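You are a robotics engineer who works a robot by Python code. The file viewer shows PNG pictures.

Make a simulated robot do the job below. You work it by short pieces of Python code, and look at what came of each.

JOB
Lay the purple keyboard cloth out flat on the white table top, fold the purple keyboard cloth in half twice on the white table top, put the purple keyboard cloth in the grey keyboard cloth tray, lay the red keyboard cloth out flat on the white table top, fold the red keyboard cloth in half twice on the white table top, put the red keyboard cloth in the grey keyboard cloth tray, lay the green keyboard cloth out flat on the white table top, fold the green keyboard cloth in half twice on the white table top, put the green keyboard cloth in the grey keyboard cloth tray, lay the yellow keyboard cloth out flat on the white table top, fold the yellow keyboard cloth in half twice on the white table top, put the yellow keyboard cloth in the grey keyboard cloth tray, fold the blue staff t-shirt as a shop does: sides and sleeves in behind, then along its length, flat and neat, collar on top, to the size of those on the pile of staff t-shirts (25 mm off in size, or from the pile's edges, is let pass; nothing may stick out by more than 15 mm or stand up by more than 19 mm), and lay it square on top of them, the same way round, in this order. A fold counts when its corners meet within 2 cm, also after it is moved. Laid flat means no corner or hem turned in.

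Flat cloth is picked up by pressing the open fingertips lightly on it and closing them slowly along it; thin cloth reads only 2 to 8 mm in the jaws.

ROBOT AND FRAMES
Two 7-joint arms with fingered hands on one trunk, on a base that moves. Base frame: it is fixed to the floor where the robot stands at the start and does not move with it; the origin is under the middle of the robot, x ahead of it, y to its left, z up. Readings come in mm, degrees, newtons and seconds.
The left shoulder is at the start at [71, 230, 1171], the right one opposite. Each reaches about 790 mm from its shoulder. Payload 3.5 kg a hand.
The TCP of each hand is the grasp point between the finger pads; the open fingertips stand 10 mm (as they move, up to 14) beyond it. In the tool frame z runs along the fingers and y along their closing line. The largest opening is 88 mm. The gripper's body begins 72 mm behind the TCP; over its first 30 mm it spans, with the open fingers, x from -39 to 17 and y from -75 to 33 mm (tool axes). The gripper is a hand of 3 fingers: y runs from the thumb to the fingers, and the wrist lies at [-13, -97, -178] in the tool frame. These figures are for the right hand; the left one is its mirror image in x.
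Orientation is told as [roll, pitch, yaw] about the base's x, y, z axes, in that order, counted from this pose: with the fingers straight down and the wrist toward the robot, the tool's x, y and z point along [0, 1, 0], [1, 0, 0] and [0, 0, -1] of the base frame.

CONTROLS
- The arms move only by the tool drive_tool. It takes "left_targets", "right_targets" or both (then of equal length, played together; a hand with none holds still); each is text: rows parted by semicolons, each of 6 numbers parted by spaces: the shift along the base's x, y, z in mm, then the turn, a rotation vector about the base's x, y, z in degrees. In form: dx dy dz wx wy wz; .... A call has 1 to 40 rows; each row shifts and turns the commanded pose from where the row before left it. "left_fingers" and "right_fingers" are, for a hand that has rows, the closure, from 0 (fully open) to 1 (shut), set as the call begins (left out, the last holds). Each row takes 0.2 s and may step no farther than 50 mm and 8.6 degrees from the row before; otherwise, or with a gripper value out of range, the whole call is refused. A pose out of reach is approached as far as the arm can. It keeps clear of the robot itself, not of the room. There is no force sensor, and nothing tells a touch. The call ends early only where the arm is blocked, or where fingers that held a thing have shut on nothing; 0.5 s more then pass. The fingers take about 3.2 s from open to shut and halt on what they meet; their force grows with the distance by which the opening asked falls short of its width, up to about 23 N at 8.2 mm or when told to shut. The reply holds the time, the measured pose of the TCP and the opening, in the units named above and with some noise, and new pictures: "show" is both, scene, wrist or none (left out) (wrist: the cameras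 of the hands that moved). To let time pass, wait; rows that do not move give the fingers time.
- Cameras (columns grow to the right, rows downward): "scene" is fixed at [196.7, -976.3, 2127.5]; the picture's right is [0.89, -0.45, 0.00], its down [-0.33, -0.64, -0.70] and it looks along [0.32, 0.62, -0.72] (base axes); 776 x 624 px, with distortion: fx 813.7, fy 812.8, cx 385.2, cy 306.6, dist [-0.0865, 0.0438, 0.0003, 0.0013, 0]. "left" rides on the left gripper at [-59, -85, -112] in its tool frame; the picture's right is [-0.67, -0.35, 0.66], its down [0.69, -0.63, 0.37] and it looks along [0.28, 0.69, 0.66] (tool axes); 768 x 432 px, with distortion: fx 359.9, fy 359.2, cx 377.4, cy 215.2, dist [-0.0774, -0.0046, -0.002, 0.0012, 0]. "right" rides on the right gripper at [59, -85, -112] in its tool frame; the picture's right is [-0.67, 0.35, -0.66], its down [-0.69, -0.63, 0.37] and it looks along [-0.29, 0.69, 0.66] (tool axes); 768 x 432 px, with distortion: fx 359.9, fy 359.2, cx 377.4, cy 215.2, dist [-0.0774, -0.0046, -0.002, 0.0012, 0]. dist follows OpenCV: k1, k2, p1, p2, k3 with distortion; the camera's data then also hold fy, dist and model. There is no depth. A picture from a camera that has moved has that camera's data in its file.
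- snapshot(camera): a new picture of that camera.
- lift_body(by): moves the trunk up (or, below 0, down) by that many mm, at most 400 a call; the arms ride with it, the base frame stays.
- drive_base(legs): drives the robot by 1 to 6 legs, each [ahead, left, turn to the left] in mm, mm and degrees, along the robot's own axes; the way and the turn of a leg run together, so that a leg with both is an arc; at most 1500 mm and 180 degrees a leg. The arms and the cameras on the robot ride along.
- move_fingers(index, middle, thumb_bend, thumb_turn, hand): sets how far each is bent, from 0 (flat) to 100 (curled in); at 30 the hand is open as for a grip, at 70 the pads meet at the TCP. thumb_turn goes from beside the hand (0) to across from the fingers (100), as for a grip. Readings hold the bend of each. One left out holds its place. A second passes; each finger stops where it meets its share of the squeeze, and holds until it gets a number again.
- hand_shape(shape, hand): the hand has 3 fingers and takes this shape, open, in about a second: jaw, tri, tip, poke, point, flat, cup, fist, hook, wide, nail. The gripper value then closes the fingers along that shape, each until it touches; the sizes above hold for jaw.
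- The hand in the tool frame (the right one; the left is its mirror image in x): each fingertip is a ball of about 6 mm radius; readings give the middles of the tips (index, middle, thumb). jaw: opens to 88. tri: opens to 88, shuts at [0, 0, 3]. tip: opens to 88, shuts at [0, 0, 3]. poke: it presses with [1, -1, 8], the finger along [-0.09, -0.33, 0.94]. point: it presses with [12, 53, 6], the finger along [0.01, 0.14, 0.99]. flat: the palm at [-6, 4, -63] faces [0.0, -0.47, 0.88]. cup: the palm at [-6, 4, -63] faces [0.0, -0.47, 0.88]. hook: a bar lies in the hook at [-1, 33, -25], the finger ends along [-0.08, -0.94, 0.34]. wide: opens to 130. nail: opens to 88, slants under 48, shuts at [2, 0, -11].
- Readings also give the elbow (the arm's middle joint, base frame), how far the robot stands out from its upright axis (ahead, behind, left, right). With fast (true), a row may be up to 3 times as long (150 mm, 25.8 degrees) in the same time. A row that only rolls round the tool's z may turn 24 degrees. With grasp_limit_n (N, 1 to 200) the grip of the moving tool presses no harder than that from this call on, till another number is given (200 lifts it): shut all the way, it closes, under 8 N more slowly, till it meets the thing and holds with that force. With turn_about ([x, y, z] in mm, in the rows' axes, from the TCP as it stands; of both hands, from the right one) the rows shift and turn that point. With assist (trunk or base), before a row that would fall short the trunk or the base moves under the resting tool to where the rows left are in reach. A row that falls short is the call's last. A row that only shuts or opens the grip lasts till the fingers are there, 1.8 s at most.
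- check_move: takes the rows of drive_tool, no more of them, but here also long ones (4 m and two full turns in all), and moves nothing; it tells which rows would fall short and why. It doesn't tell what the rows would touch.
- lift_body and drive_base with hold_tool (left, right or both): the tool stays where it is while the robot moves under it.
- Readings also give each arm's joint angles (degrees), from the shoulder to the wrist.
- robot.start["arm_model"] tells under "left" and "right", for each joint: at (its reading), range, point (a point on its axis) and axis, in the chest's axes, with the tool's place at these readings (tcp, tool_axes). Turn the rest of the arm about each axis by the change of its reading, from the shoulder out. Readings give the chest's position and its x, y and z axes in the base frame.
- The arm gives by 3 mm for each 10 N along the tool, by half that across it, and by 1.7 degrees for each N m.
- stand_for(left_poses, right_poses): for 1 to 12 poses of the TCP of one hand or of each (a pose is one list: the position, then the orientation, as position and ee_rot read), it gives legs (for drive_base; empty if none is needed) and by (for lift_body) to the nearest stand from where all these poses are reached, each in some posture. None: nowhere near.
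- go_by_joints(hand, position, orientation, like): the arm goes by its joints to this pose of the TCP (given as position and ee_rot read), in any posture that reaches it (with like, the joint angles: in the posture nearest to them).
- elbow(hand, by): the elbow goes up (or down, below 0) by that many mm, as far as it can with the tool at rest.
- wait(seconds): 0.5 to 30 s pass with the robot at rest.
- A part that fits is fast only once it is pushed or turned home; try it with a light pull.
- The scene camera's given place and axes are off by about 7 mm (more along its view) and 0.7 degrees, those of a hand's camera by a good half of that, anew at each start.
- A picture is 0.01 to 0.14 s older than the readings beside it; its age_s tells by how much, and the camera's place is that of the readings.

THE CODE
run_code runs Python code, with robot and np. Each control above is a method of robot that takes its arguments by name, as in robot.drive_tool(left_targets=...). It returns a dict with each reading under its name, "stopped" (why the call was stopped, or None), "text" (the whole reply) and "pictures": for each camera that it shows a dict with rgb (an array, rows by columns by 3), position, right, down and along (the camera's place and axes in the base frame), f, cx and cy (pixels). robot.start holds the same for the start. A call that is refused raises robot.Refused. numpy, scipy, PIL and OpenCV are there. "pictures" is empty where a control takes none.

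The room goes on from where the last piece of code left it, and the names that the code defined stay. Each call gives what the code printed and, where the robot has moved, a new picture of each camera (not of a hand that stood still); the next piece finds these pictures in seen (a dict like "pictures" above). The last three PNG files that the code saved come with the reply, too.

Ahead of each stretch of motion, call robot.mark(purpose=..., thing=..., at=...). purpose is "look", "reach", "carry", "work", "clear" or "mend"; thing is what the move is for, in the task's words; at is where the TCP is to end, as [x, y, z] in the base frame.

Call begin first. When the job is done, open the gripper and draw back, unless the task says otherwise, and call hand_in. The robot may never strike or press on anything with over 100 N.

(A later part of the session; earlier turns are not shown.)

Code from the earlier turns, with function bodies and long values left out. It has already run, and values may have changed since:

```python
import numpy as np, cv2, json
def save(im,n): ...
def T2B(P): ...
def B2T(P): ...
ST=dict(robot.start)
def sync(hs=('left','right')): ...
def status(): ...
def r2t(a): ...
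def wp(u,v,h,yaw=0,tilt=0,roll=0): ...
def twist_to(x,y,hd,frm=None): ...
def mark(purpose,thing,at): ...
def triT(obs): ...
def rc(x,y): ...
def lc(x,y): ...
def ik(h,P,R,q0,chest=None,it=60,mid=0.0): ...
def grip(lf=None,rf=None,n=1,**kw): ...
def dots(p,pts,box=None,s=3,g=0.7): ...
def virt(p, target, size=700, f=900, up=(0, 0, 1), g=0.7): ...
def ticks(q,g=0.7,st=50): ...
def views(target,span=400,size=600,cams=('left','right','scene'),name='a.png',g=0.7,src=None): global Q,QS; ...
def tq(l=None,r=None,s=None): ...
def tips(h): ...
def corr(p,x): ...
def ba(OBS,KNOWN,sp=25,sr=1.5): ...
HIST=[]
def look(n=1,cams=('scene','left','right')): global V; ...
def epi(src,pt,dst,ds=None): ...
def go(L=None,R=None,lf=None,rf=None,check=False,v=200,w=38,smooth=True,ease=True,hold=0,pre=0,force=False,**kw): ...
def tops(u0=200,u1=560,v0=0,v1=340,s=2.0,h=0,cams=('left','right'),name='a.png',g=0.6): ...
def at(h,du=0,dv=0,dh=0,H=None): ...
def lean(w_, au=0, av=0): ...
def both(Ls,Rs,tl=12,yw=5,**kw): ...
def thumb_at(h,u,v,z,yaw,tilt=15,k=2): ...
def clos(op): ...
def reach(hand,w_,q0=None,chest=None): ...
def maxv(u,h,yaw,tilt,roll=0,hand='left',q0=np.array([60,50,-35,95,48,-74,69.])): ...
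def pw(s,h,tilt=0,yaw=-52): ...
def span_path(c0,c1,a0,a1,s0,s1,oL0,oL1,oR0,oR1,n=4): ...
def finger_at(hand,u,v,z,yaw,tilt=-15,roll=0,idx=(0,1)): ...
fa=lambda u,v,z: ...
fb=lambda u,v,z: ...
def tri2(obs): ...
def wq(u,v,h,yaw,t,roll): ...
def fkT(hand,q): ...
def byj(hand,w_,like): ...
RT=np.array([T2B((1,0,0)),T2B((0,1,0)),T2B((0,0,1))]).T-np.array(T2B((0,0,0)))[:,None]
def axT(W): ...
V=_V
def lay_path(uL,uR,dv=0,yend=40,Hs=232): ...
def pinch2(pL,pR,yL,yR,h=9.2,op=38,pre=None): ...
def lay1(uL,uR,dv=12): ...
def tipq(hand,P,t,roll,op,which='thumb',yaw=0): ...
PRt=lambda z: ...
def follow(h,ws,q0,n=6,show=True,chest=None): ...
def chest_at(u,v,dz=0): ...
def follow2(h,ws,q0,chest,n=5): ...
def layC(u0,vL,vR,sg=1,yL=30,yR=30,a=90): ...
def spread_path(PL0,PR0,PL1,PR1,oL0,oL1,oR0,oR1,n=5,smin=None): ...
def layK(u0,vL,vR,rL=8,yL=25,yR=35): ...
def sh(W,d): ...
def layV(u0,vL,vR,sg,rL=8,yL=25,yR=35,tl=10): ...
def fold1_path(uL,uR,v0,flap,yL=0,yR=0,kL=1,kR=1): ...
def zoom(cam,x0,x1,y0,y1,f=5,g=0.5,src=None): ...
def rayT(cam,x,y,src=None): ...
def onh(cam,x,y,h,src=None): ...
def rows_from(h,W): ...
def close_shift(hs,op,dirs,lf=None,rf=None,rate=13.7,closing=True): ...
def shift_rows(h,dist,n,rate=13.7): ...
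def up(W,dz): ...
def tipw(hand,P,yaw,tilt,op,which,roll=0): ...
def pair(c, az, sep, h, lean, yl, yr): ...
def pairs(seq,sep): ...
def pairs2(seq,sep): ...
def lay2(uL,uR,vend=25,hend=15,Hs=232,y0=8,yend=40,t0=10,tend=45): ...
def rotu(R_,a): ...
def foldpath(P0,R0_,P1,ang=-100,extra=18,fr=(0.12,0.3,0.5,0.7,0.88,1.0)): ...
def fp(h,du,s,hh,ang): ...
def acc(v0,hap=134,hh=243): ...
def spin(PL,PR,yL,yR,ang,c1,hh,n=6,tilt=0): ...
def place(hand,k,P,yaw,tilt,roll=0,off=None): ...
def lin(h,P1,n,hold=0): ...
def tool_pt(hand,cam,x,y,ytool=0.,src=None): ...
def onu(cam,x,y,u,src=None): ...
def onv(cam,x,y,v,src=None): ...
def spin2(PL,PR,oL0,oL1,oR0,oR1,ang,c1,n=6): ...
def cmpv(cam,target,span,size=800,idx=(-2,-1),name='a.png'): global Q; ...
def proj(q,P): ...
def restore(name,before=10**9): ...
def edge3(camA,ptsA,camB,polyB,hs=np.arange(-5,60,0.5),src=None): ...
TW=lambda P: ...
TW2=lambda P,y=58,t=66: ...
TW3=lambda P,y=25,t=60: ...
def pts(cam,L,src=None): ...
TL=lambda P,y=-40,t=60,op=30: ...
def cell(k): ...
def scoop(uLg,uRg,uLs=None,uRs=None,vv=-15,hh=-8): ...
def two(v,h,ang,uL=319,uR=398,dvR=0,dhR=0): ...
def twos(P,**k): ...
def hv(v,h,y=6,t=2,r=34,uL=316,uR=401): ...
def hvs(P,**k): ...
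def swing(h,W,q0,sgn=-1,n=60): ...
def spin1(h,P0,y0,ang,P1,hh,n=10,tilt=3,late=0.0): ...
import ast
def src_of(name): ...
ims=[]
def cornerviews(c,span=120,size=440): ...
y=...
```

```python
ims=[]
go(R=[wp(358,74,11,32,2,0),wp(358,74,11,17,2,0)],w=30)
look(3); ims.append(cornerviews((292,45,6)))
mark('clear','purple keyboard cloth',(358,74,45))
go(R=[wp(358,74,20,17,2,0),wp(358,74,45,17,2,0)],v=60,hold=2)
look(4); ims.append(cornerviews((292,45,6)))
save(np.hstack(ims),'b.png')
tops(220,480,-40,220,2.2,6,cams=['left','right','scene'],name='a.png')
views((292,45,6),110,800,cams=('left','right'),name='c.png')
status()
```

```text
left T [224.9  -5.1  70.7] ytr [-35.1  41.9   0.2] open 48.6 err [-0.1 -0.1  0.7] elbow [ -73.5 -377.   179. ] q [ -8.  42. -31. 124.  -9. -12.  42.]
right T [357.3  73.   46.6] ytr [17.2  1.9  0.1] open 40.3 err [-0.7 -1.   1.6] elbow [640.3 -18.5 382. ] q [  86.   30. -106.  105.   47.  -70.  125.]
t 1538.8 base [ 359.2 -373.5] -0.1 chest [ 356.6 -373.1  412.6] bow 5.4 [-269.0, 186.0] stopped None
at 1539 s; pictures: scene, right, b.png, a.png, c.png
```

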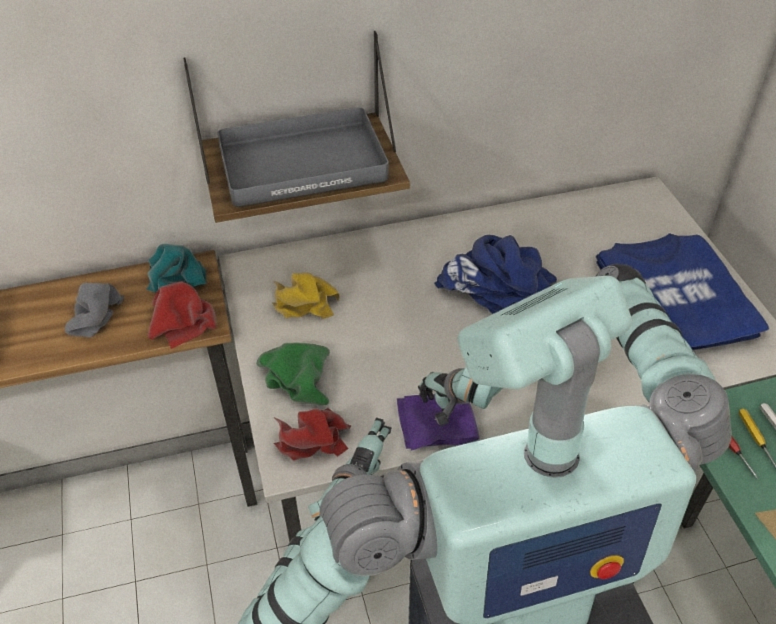

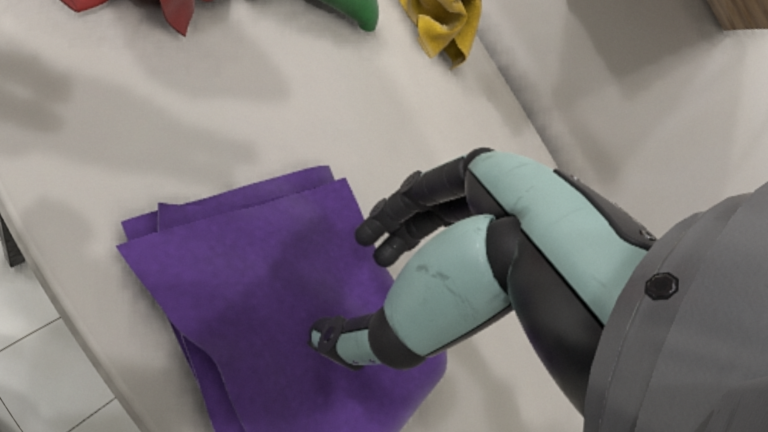

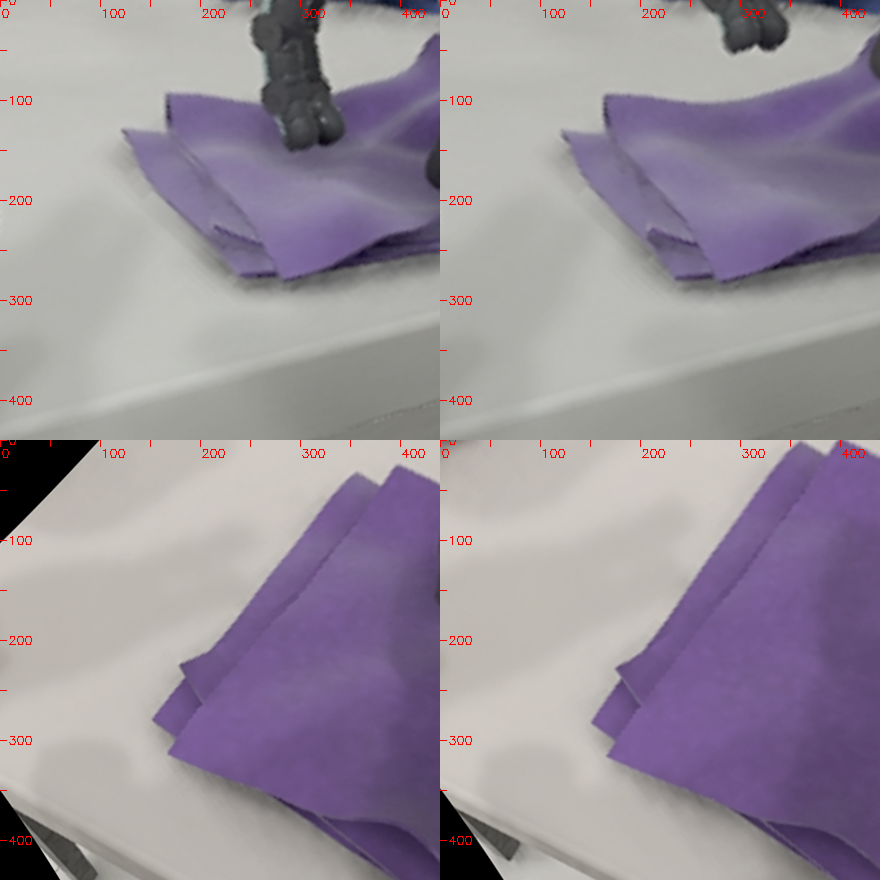

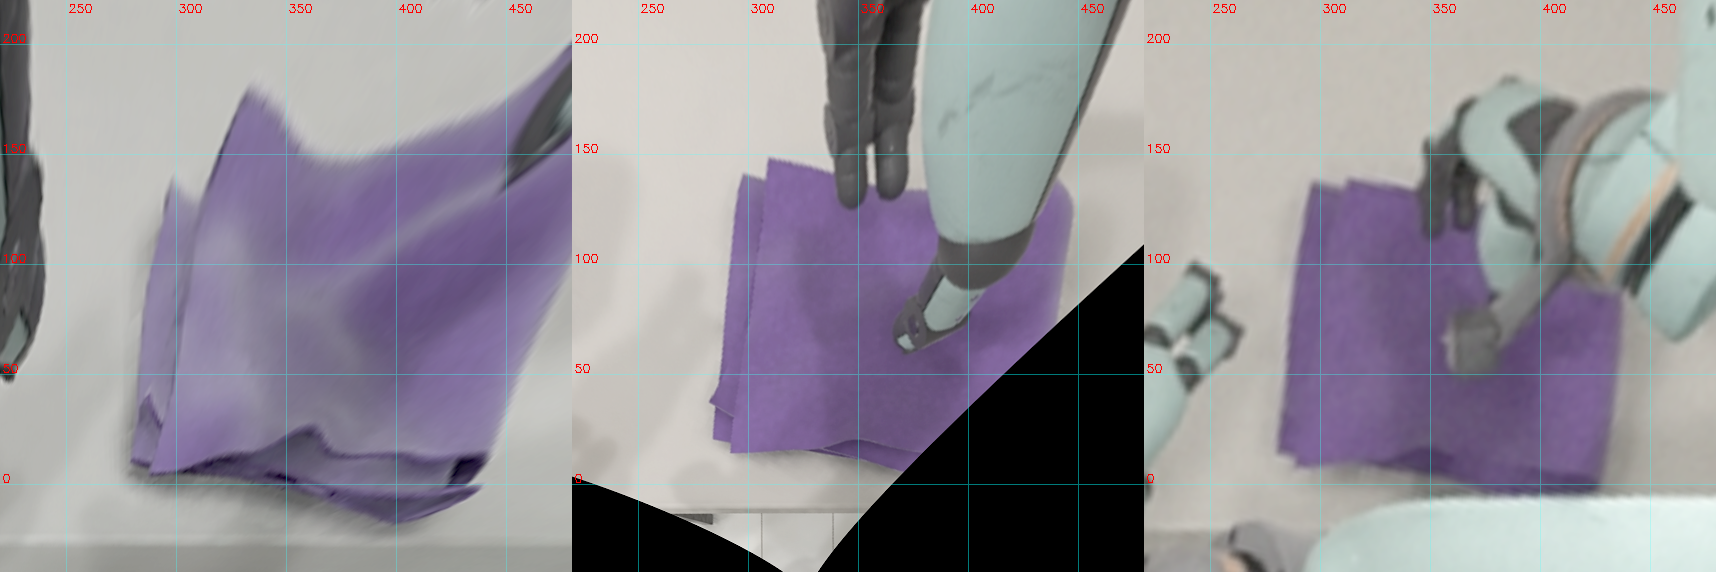

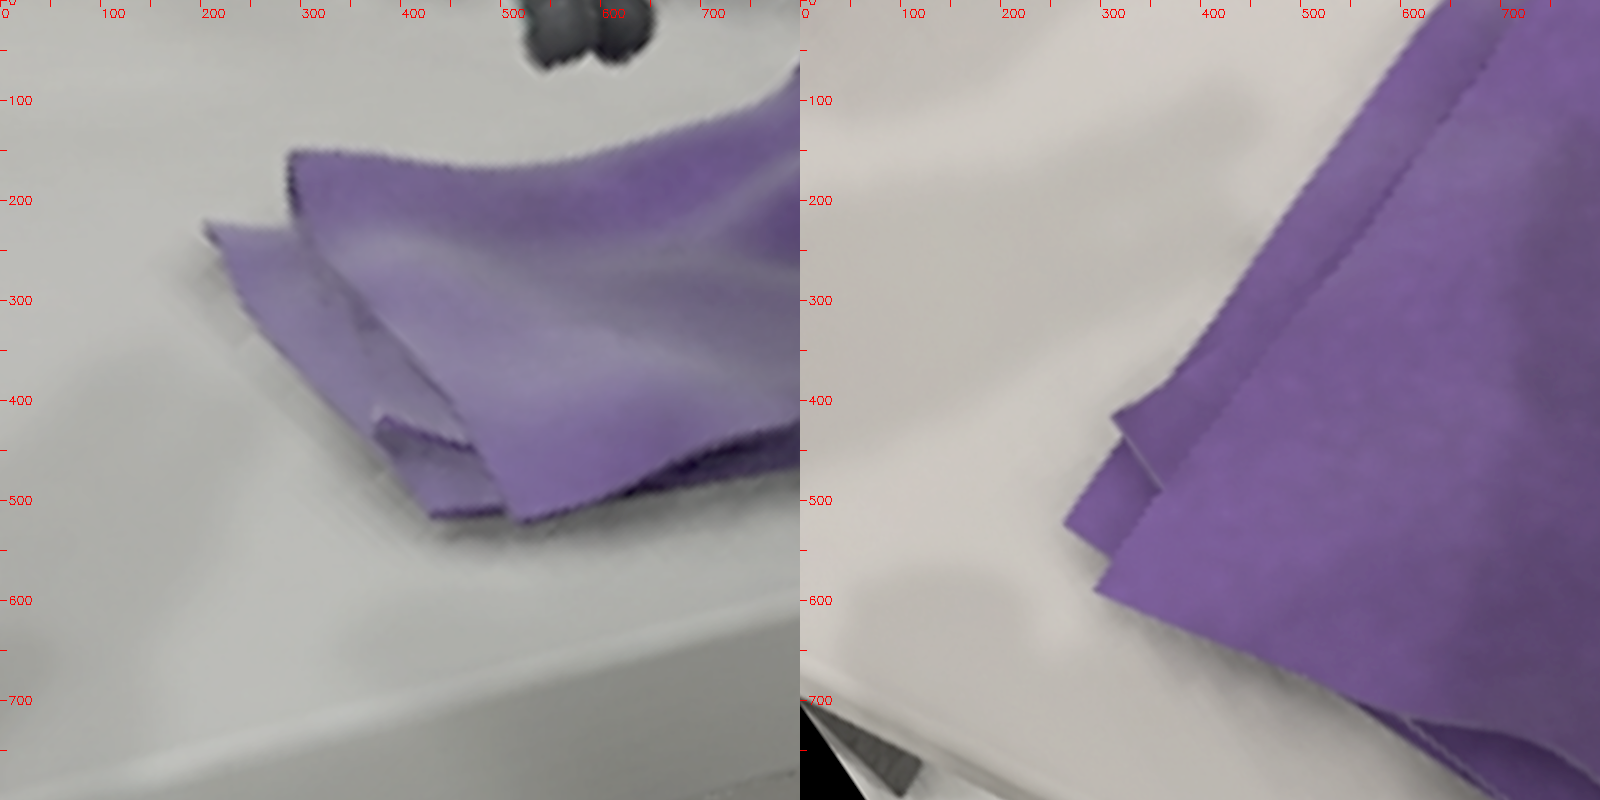

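```python
c4=tq(l=(520,522),r=(293,590)); c2=tq(l=(430,515),r=(263,523)); c3=tq(l=(380,420),r=(310,415))
print(c4,c2,c3); print(np.linalg.norm(c4[0]-c3[0]),np.linalg.norm(c4[0]-c2[0]),np.linalg.norm(c3[0]-c2[0]))
pts('right',[(365,490,6),(430,400,6),(520,270,6),(600,150,8),(370,380,5),(450,270,4),(550,130,4)])
print(ST['left_fingertips'],ST['right_fingertips'])
for op in(50,):
    WL=tipw('left',(288,43,8.5),-6,0,op,'thumb',roll=-30)
    M=RT.T@WL[1]; P=B2T(WL[0])
    print('L tcp',P.round(1),[ (P+M@np.array(t)).round(1) for t in ST['left_fingertips']])
    go(L=[up(WL,25),WL],check=True)
views((300,130,8),110,800,cams=('left','right'),name='c.png')
```

```text
(array([292. ,  14.4,   1.6]), [1.6, 1.6]) (array([283.5,  21.5,   1.2]), [1.2, 1.2]) (array([283.6,  35.6,   8.6]), [1.0, 1.0])
23.878526842194763 11.052232573713983 16.019425572648483
(365, 490, 6) [293.8  30.8   6. ]
(430, 400, 6) [295.7  46.8   6. ]
(520, 270, 6) [298.3  72.1   6. ]
(600, 150, 8) [300.9  96.3   8. ]
(370, 380, 5) [286.6  46.5   5. ]
(450, 270, 4) [288.6  68.9   4. ]
(550, 130, 4) [291.6 100.    4. ]
[[-5.6, 30.9, 3.1], [10.7, 31.2, 3.1], [-0.3, -32.0, 1.9]] [[5.2, 26.4, 3.3], [-9.8, 25.5, 2.7], [0.3, -26.5, 2.3]]
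L tcp [290.6  74.4   9.7] [array([300.2, 104.5,   9.8]), array([286.2, 106.2,   1.7]), array([288.5,  42.4,   8.2])]
9 rows: every row is in reach
at 1539 s; pictures: scene, c.png
```

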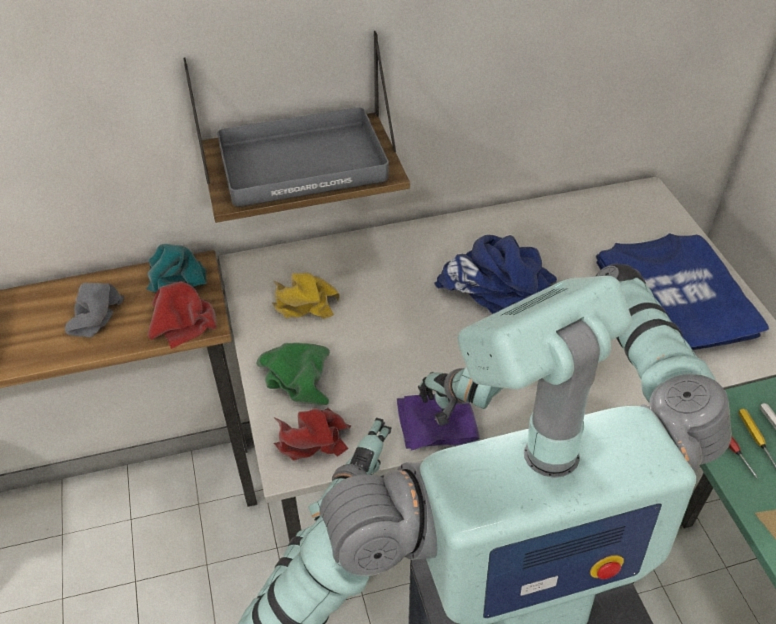

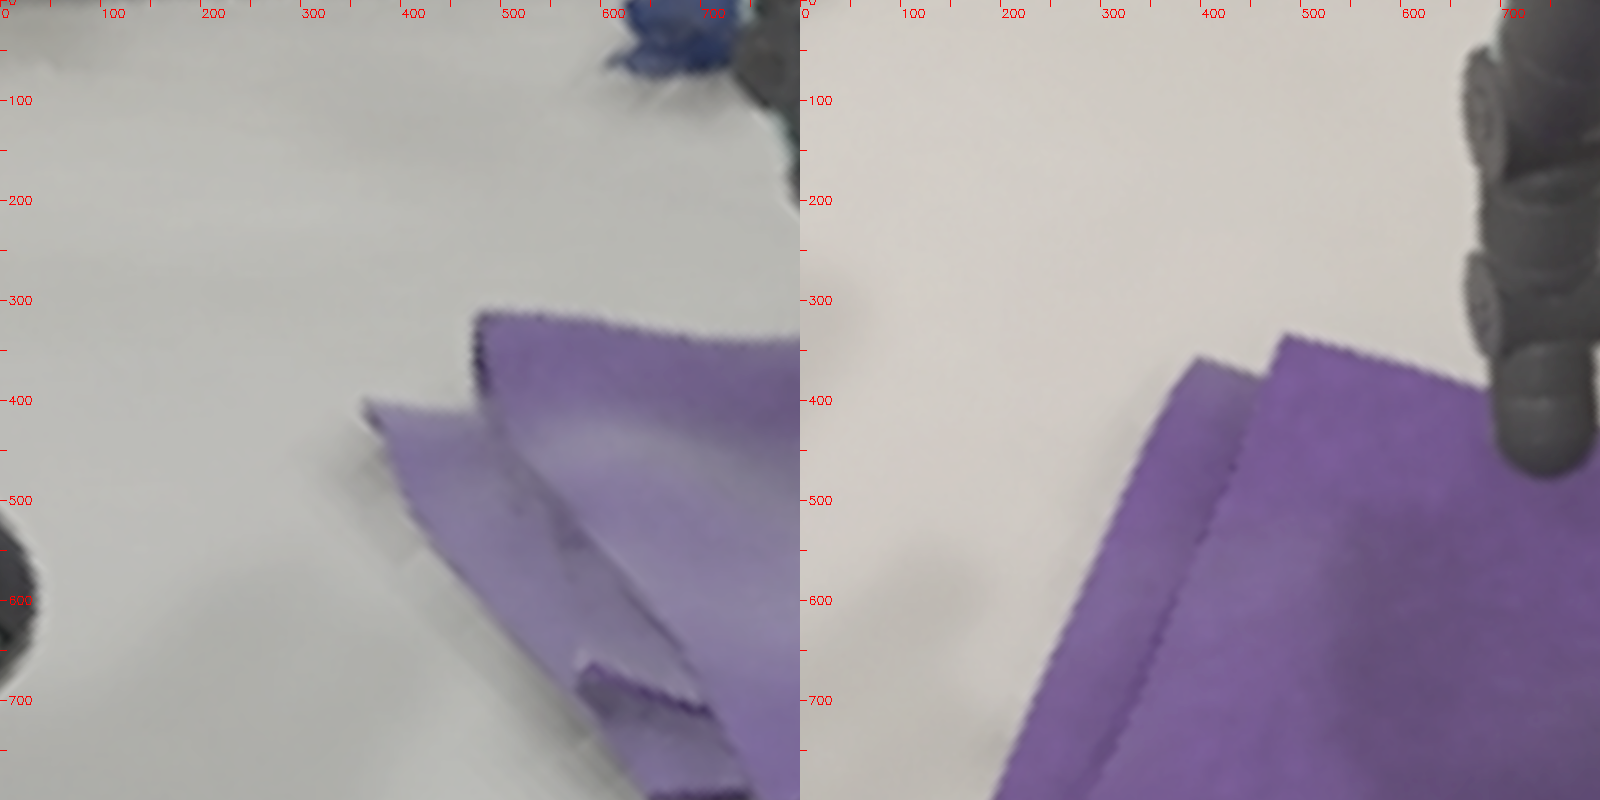

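```python
mark('mend','purple keyboard cloth',(288,50,9))
WL=tipw('left',(288.5,50,7.3),-95,-6,50,'fingers')
WR=tipw('right',(315,92,8.6),80,33,0,'thumb')
print(B2T(WL[0]),B2T(WR[0]))
Ls=[wp(235,30,60,-65,18,0),up(WL,22)]
Rs=[wp(345,85,45,50,18,0),up(WR,22)]
if go(L=Ls+[WL],R=Rs+[WR],check=True):
    go(L=Ls,R=Rs,rf=1.0,hold=2)
    go(L=[up(WL,6),WL],R=[up(WR,18),up(WR,14)],v=40,hold=1)
    look(3); status(); print(tips('left'),tips('right'))
    views((292,55,6),130,800,cams=('left','right'),name='c.png')
```

```text
[257.7  50.7  13.9] [311.2  92.7  14.7]
12 rows: every row is in reach
left T [257.5  50.   15.8] ytr [-95.1  -6.1   0.1] open 48.5 err [-0.1 -0.7  1.9] elbow [ 84.1 -16.1 463. ] q [ 103.   31. -142.   93.   27.   19.   45.]
right T [310.   91.7  30.6] ytr [80.1 33.   0. ] open 0.0 err [-1.2 -0.9  1.9] elbow [694.5 -97.  237. ] q [ 51.  32. -71.  77. -46.  26.  82.]
t 1544.0 base [ 359.2 -373.5] -0.1 chest [ 357.7 -371.7  413. ] bow 5.5 [-269.0, 186.0] stopped None
[[287.3  41.7   9.4]
 [289.   58.    9.4]
 [225.6  52.6  17.3]] [[305.   87.   28.4]
 [309.8 101.   28.6]
 [312.   91.2  25.9]]
at 1544 s; pictures: scene, right, left, c.png
```

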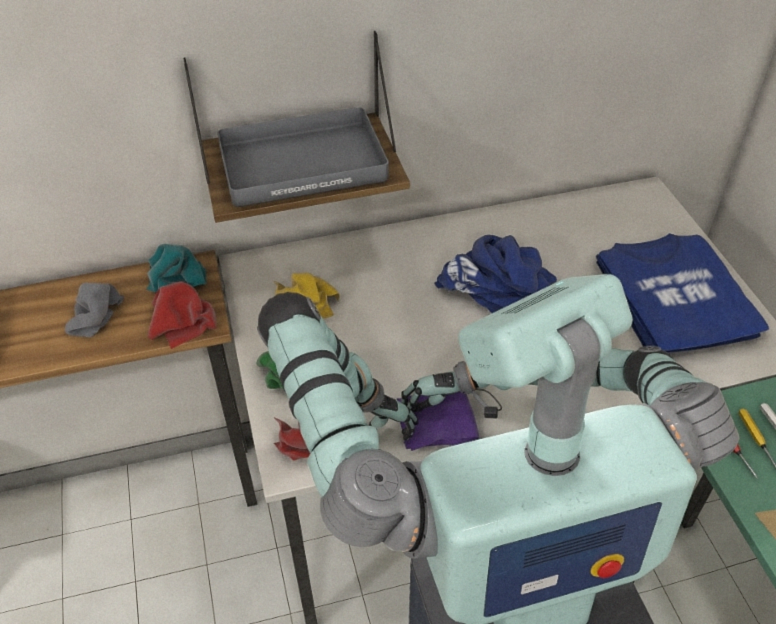

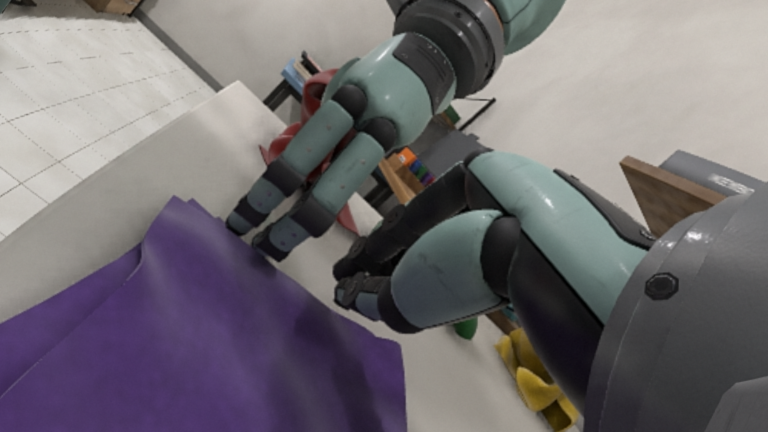

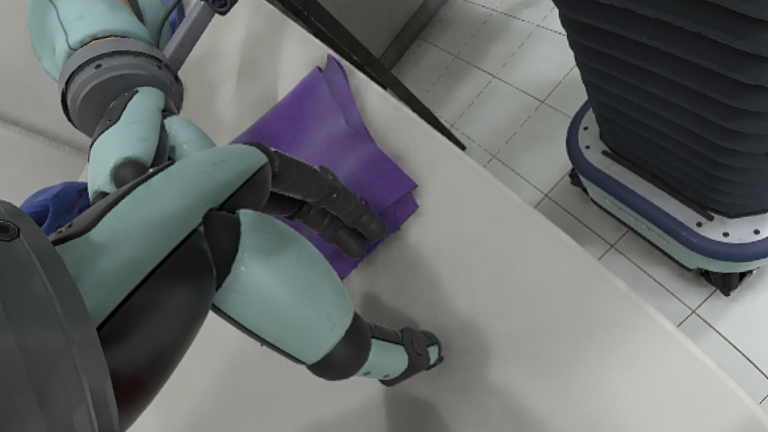

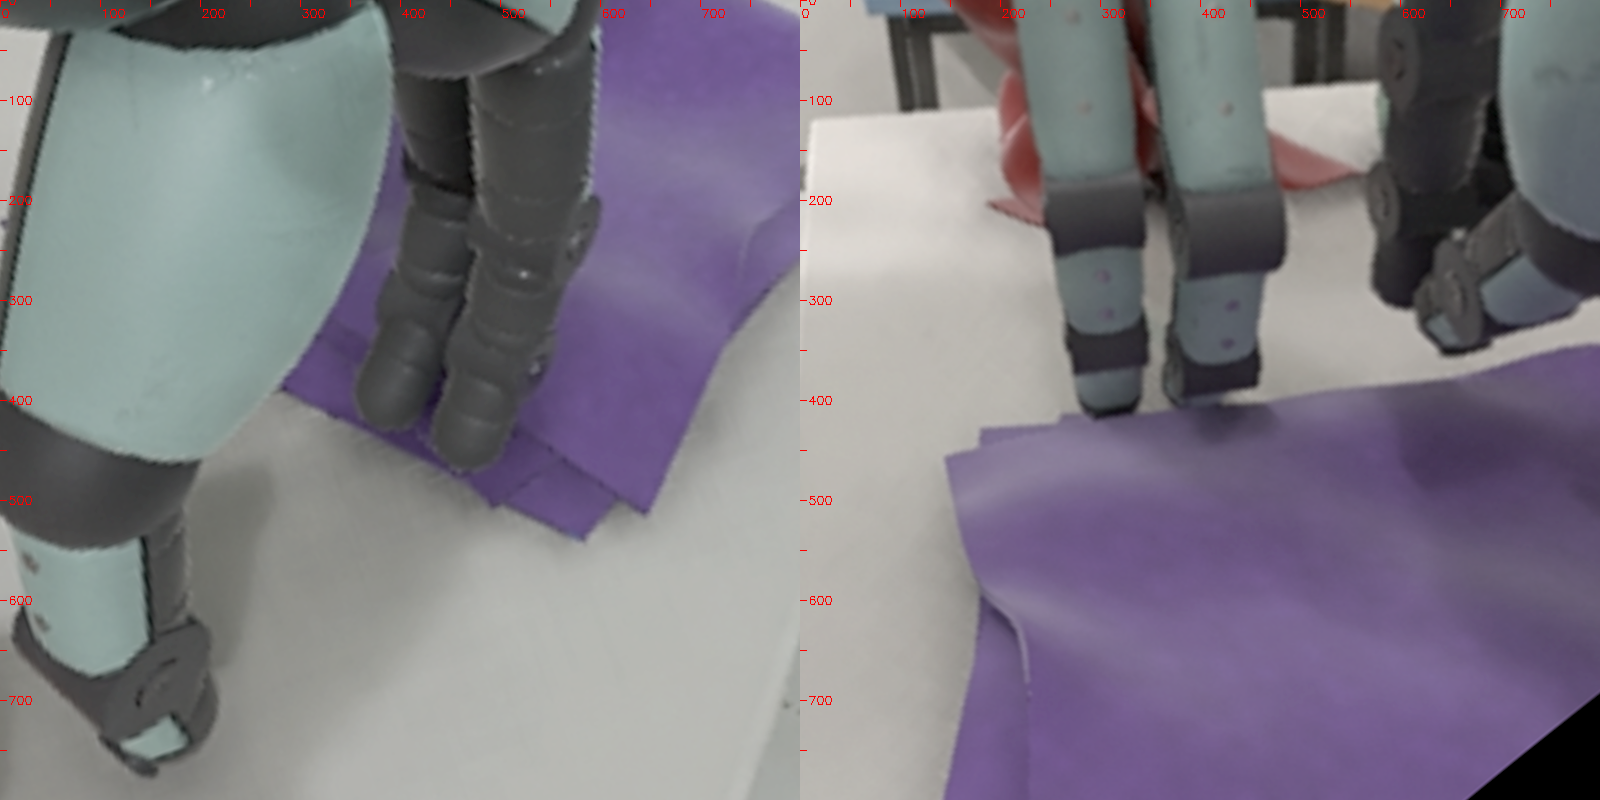

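```python
def one(cam,c,span=120,size=560,g=0.7):
    d=np.linalg.norm(T2B(c)-V[cam]['position']); return ticks(virt(V[cam],c,size,size*d/span),g)
ims=[one('left',(290,35,6),90)]
go(R=[at('right',2,0,-10),at('right',2,0,-17.3)],v=35,hold=1)
print(tips('right'))
go(R=at('right',-1,7,0),v=20); look(2); ims.append(one('left',(290,35,6),90))
go(R=at('right',-1,6,0),v=20); look(2); ims.append(one('left',(290,35,6),90))
print(tips('right'))
save(np.hstack(ims),'a.png')
views((320,70,6),200,800,cams=('right','scene'),name='c.png')
```

```text
[[311.7  86.6  10.9]
 [313.8 100.9  10.1]
 [312.7  93.3  12.6]]
[[309.8 100.1  10.8]
 [311.9 114.4  10. ]
 [310.8 106.8  12.5]]
at 1549 s; pictures: scene, right, a.png, c.png
```

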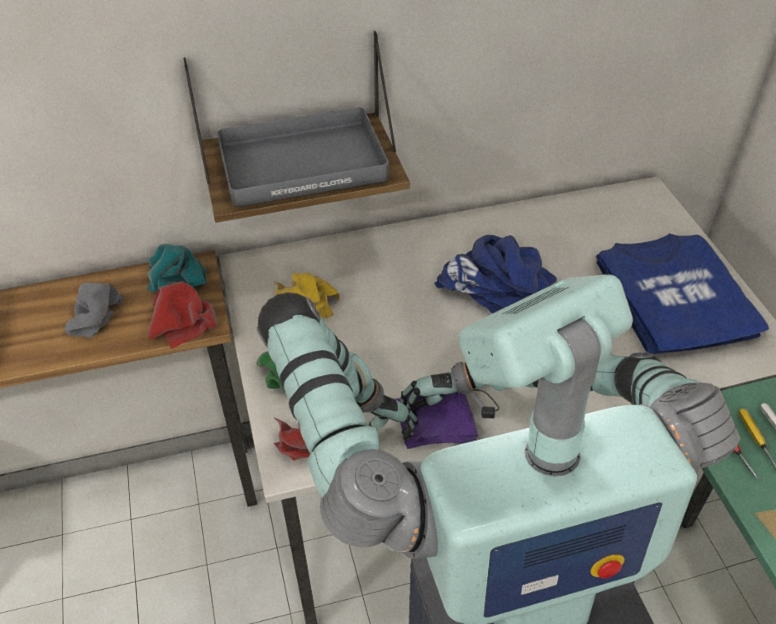

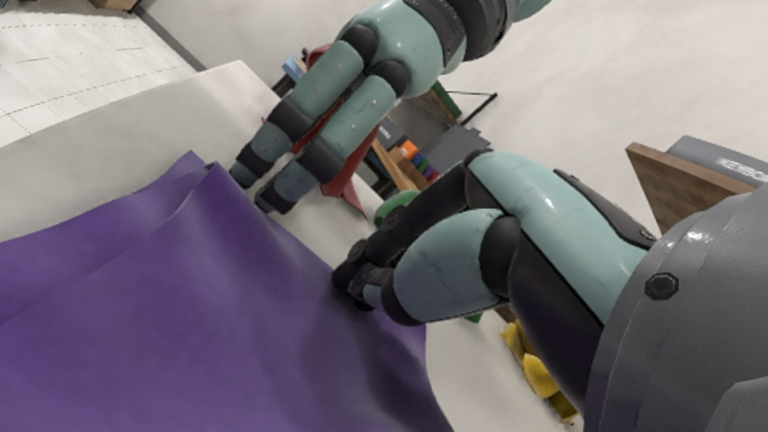

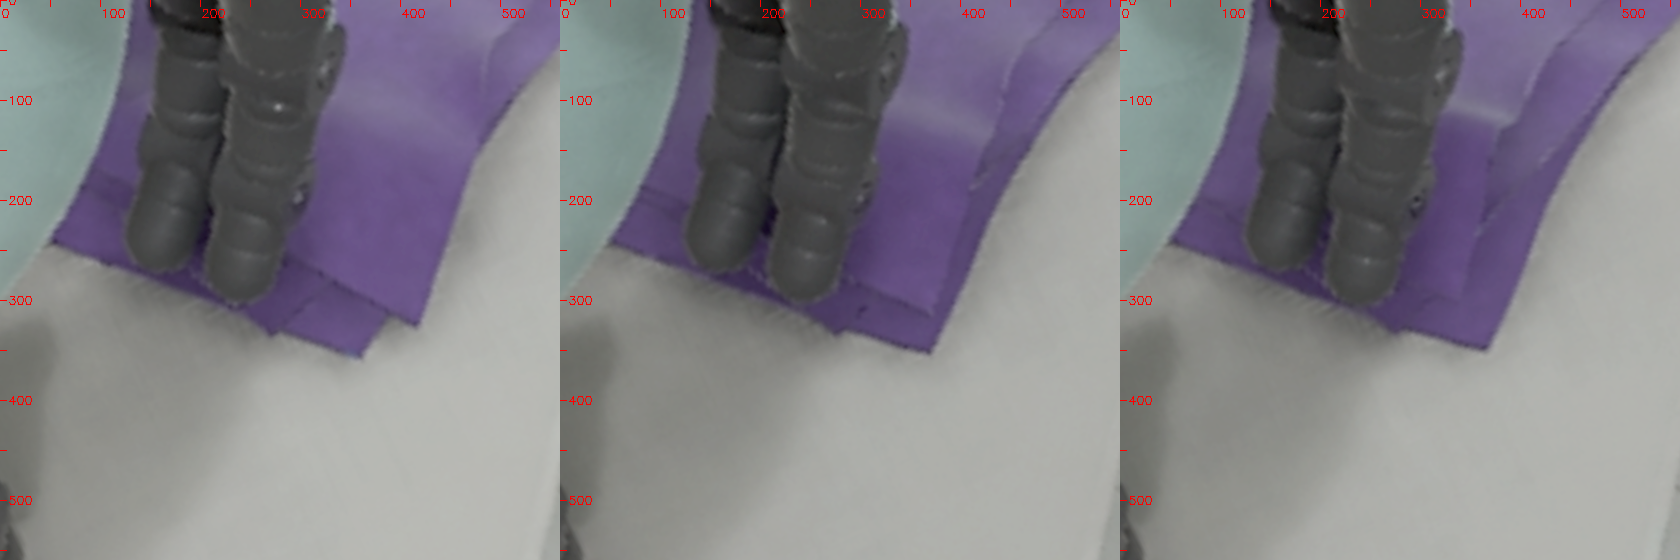

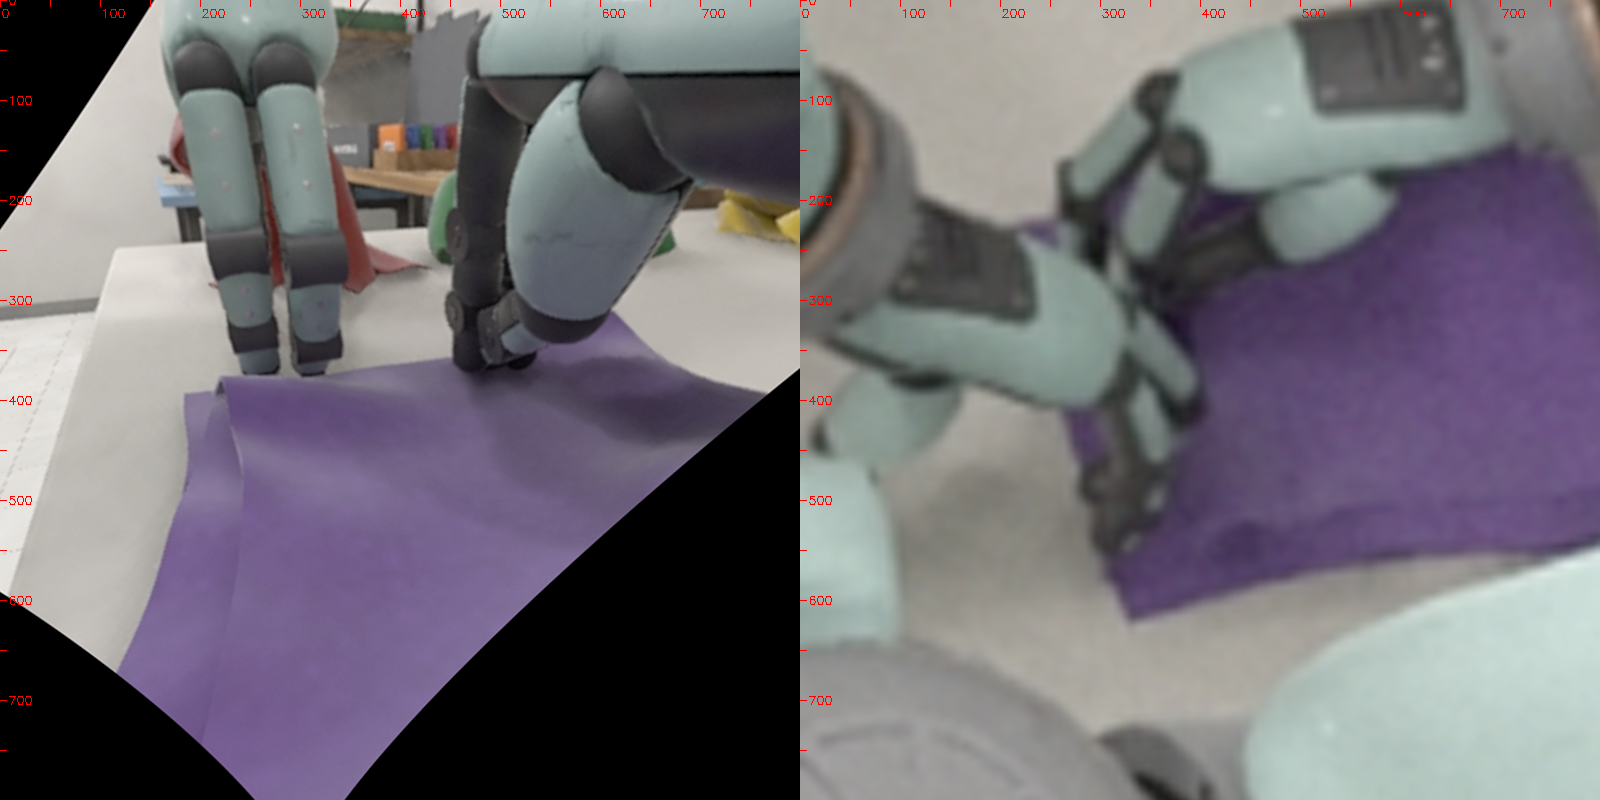

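```python
mark('clear','purple keyboard cloth',(320,100,45))
go(R=[at('right',0,0,8),at('right',8,-4,32)],v=50)
go(L=[at('left',0,0,8),at('left',-4,0,28)],v=50,hold=1)
look(4)
views((290,35,5),110,800,cams=('left','right'),name='c.png')
tops(220,480,-40,220,2.2,6,cams=['left','right','scene'],name='a.png')
import re
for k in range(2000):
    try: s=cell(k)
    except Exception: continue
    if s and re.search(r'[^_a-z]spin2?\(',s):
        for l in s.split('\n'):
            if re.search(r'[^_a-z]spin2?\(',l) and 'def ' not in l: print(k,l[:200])
print(src_of('spin2'))
```

```text
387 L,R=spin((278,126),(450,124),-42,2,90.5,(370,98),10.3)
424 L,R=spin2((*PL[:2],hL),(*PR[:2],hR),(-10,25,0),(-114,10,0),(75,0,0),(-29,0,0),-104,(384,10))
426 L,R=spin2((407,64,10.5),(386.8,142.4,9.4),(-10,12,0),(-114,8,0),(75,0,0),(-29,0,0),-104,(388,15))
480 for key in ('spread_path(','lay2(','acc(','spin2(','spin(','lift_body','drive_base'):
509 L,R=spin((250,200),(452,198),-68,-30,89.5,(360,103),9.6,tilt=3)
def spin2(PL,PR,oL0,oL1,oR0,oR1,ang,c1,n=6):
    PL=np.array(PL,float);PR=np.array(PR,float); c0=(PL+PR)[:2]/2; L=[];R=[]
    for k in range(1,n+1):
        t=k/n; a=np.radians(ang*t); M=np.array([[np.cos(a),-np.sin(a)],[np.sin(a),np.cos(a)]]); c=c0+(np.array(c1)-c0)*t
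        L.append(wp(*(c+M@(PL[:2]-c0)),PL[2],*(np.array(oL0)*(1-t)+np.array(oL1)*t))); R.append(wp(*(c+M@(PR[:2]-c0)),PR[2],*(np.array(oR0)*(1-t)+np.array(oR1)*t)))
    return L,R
at 1553 s; pictures: scene, right, left, c.png, a.png
```

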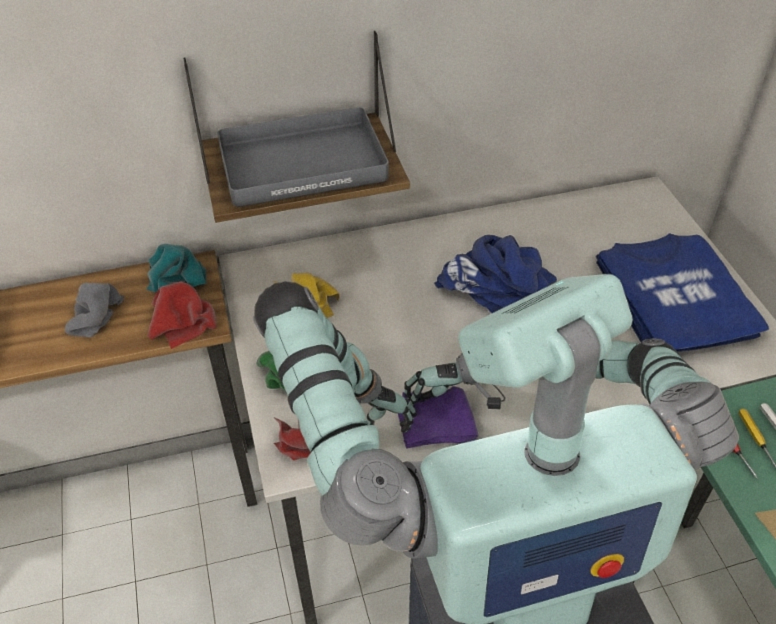

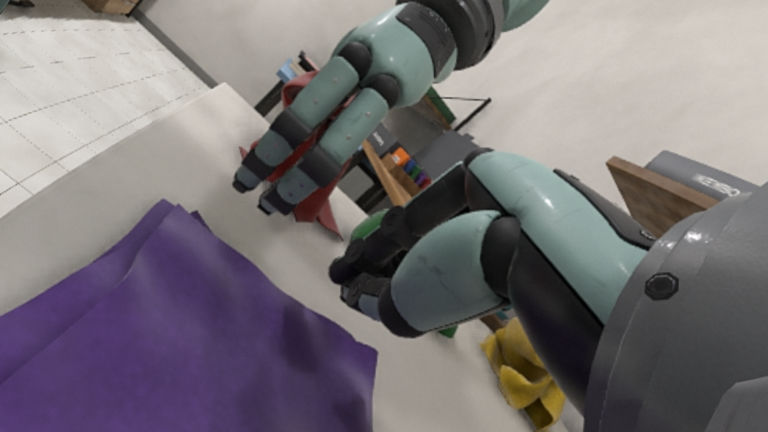

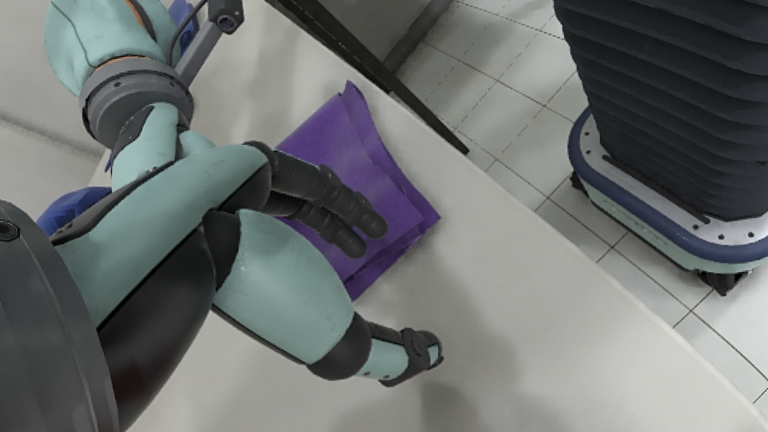

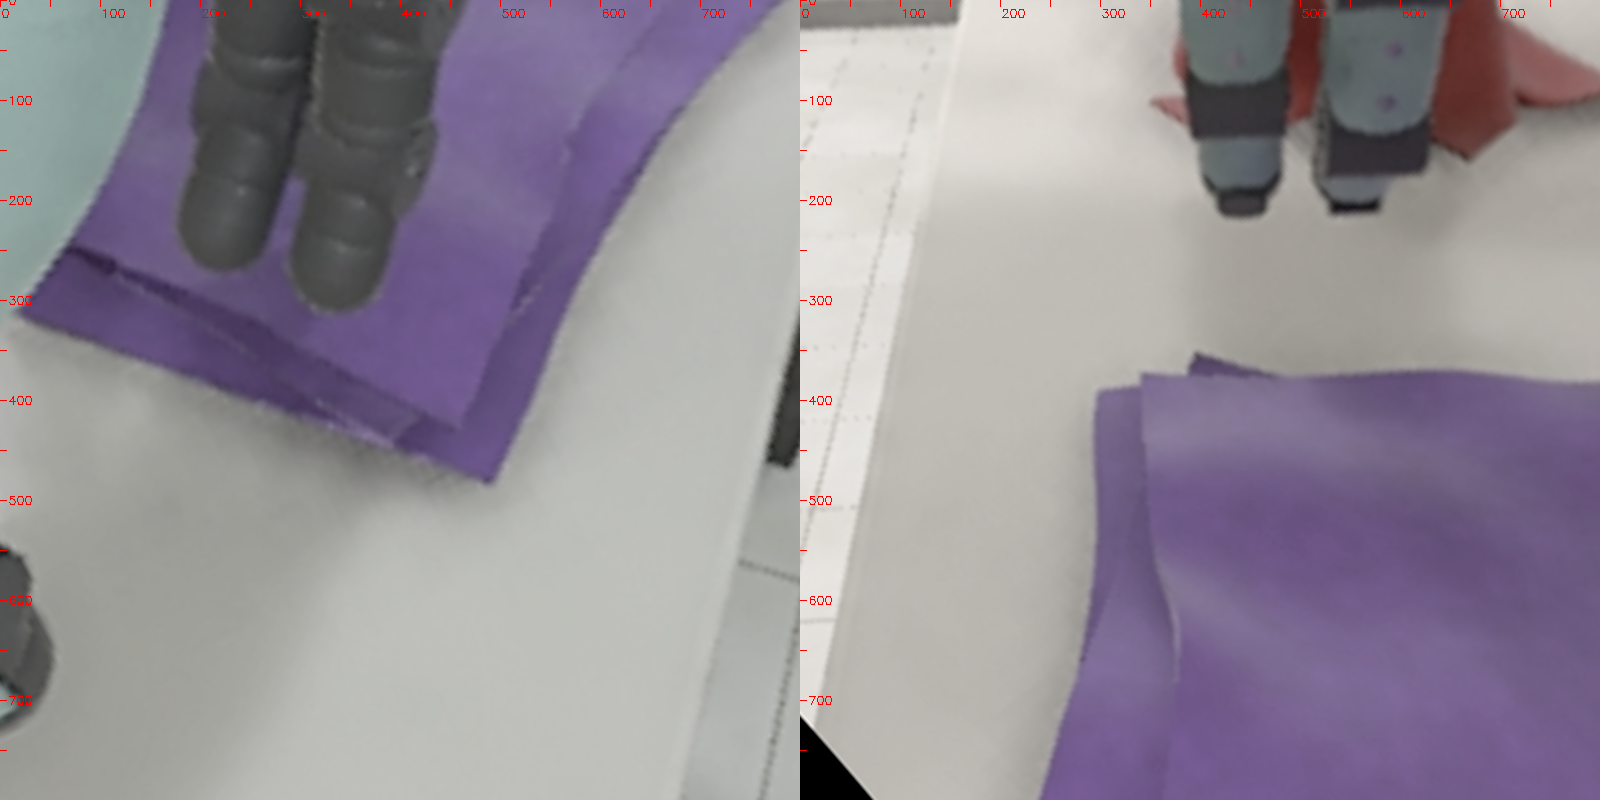

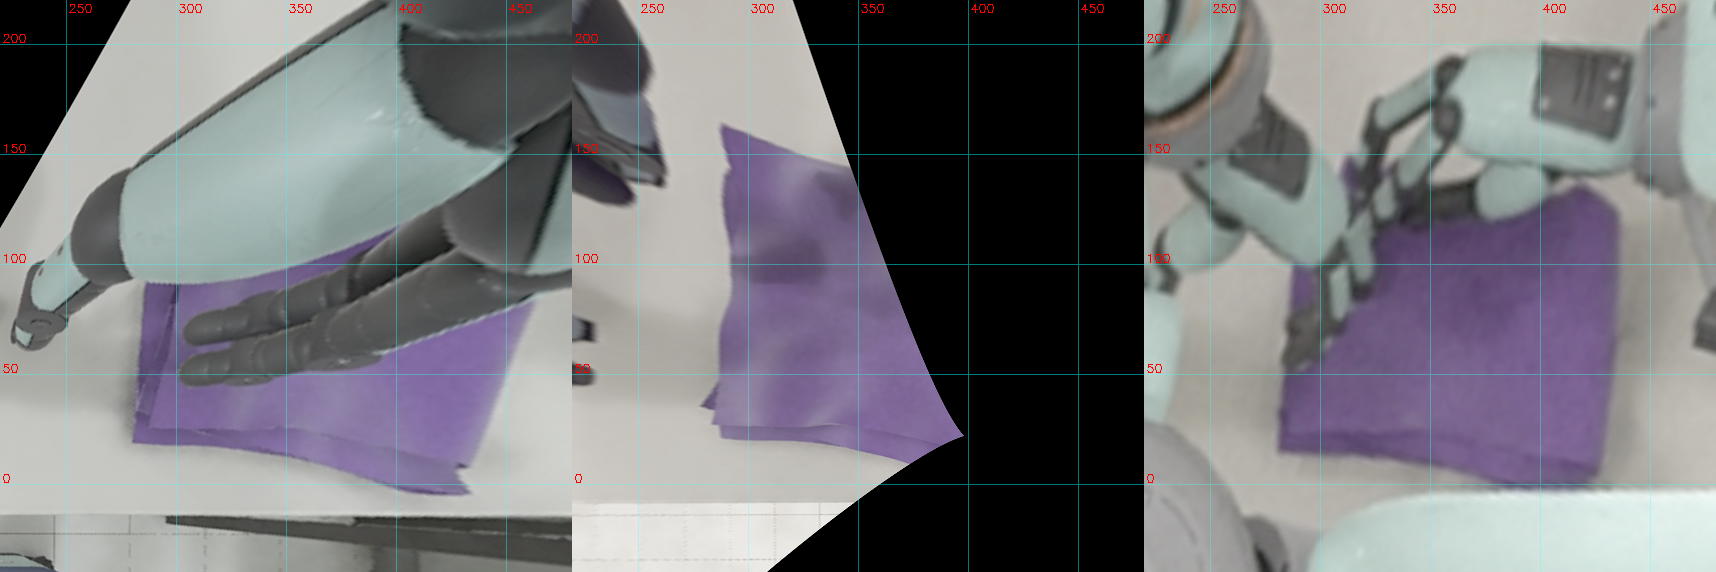

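```python
c4=tq(l=(460,428),r=(341,373)); c2=tq(l=(492,483),r=(298,392)); c3=tq(l=(385,443),r=(395,353))
print(c4,c2,c3); print(np.linalg.norm(c4[0]-c3[0]),np.linalg.norm(c4[0]-c2[0]),np.linalg.norm(c3[0]-c2[0]))
def spin3(PL,PR,yL,yR,ang,c1,hh,n=8,tilt=3,late=0.35):
    PL=np.array(PL,float);PR=np.array(PR,float); c0=(PL+PR)/2; L=[];R=[]
    for k in range(n+1):
        t=k/n; s=np.clip((t-late)/(1-late),0,1); s=s*s*(3-2*s); tr=min(1,t*1.1)
        a=np.radians(ang*tr); M=np.array([[np.cos(a),-np.sin(a)],[np.sin(a),np.cos(a)]]); c=c0+(np.array(c1)-c0)*s
        L.append(wp(*(c+M@(PL-c0)),hh,yL+ang*tr,tilt,0)); R.append(wp(*(c+M@(PR-c0)),hh,yR+ang*tr,tilt,0))
    return L,R
sync()
L,R=spin3((345,112),(390,42),-104,-14,96,(355,31),11.3)
mark('reach','purple keyboard cloth',L[0])
Lp=[wp(290,80,52,-100,0,0),up(L[0],26)]; Rp=[wp(395,70,52,35,18,0),up(R[0],26)]
ok=go(L=Lp+L,R=Rp+R,check=True)
if ok:
    go(L=Lp,R=Rp,lf=clos(8),rf=clos(8),w=45)
    look(2); status(); print(tips('left'),tips('right'))
    tops(220,480,-40,220,2.2,6,cams=['left','right','scene'],name='a.png')
```

```text
(array([286.4,  26.2,   7.5]), [0.9, 0.9]) (array([282.5,  20.3,   2.6]), [0.9, 0.9]) (array([281. ,  34.6,   7.3]), [0.6, 0.6])
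9.968552249955481 8.639205914952418 15.14857031709417
28 rows: every row is in reach
left T [344.3 111.3  37.2] ytr [-104.1    3.     0. ] open 7.5 err [-0.7 -0.7 -0.1] elbow [123.8 -10.9 420. ] q [  97.   22. -132.   67.    2.   43.   55.]
right T [389.8  42.2  37.4] ytr [-14.1   3.1   0. ] open 5.6 err [-0.2  0.2  0.1] elbow [658.  -63.8 265. ] q [  62.   27.  -84.  108.   59. -119.  150.]
t 1555.5 base [ 359.2 -373.5] -0.1 chest [ 357.5 -371.3  412.2] bow 5.5 [-269.0, 186.0] stopped None
[[352.7 104.   34. ]
 [356.4 117.4  34.5]
 [333.9 113.4  33.1]] [[387.2  52.1  34.3]
 [402.4  49.5  34.6]
 [388.4  31.8  33.9]]
at 1555 s; pictures: scene, right, left, a.png
```

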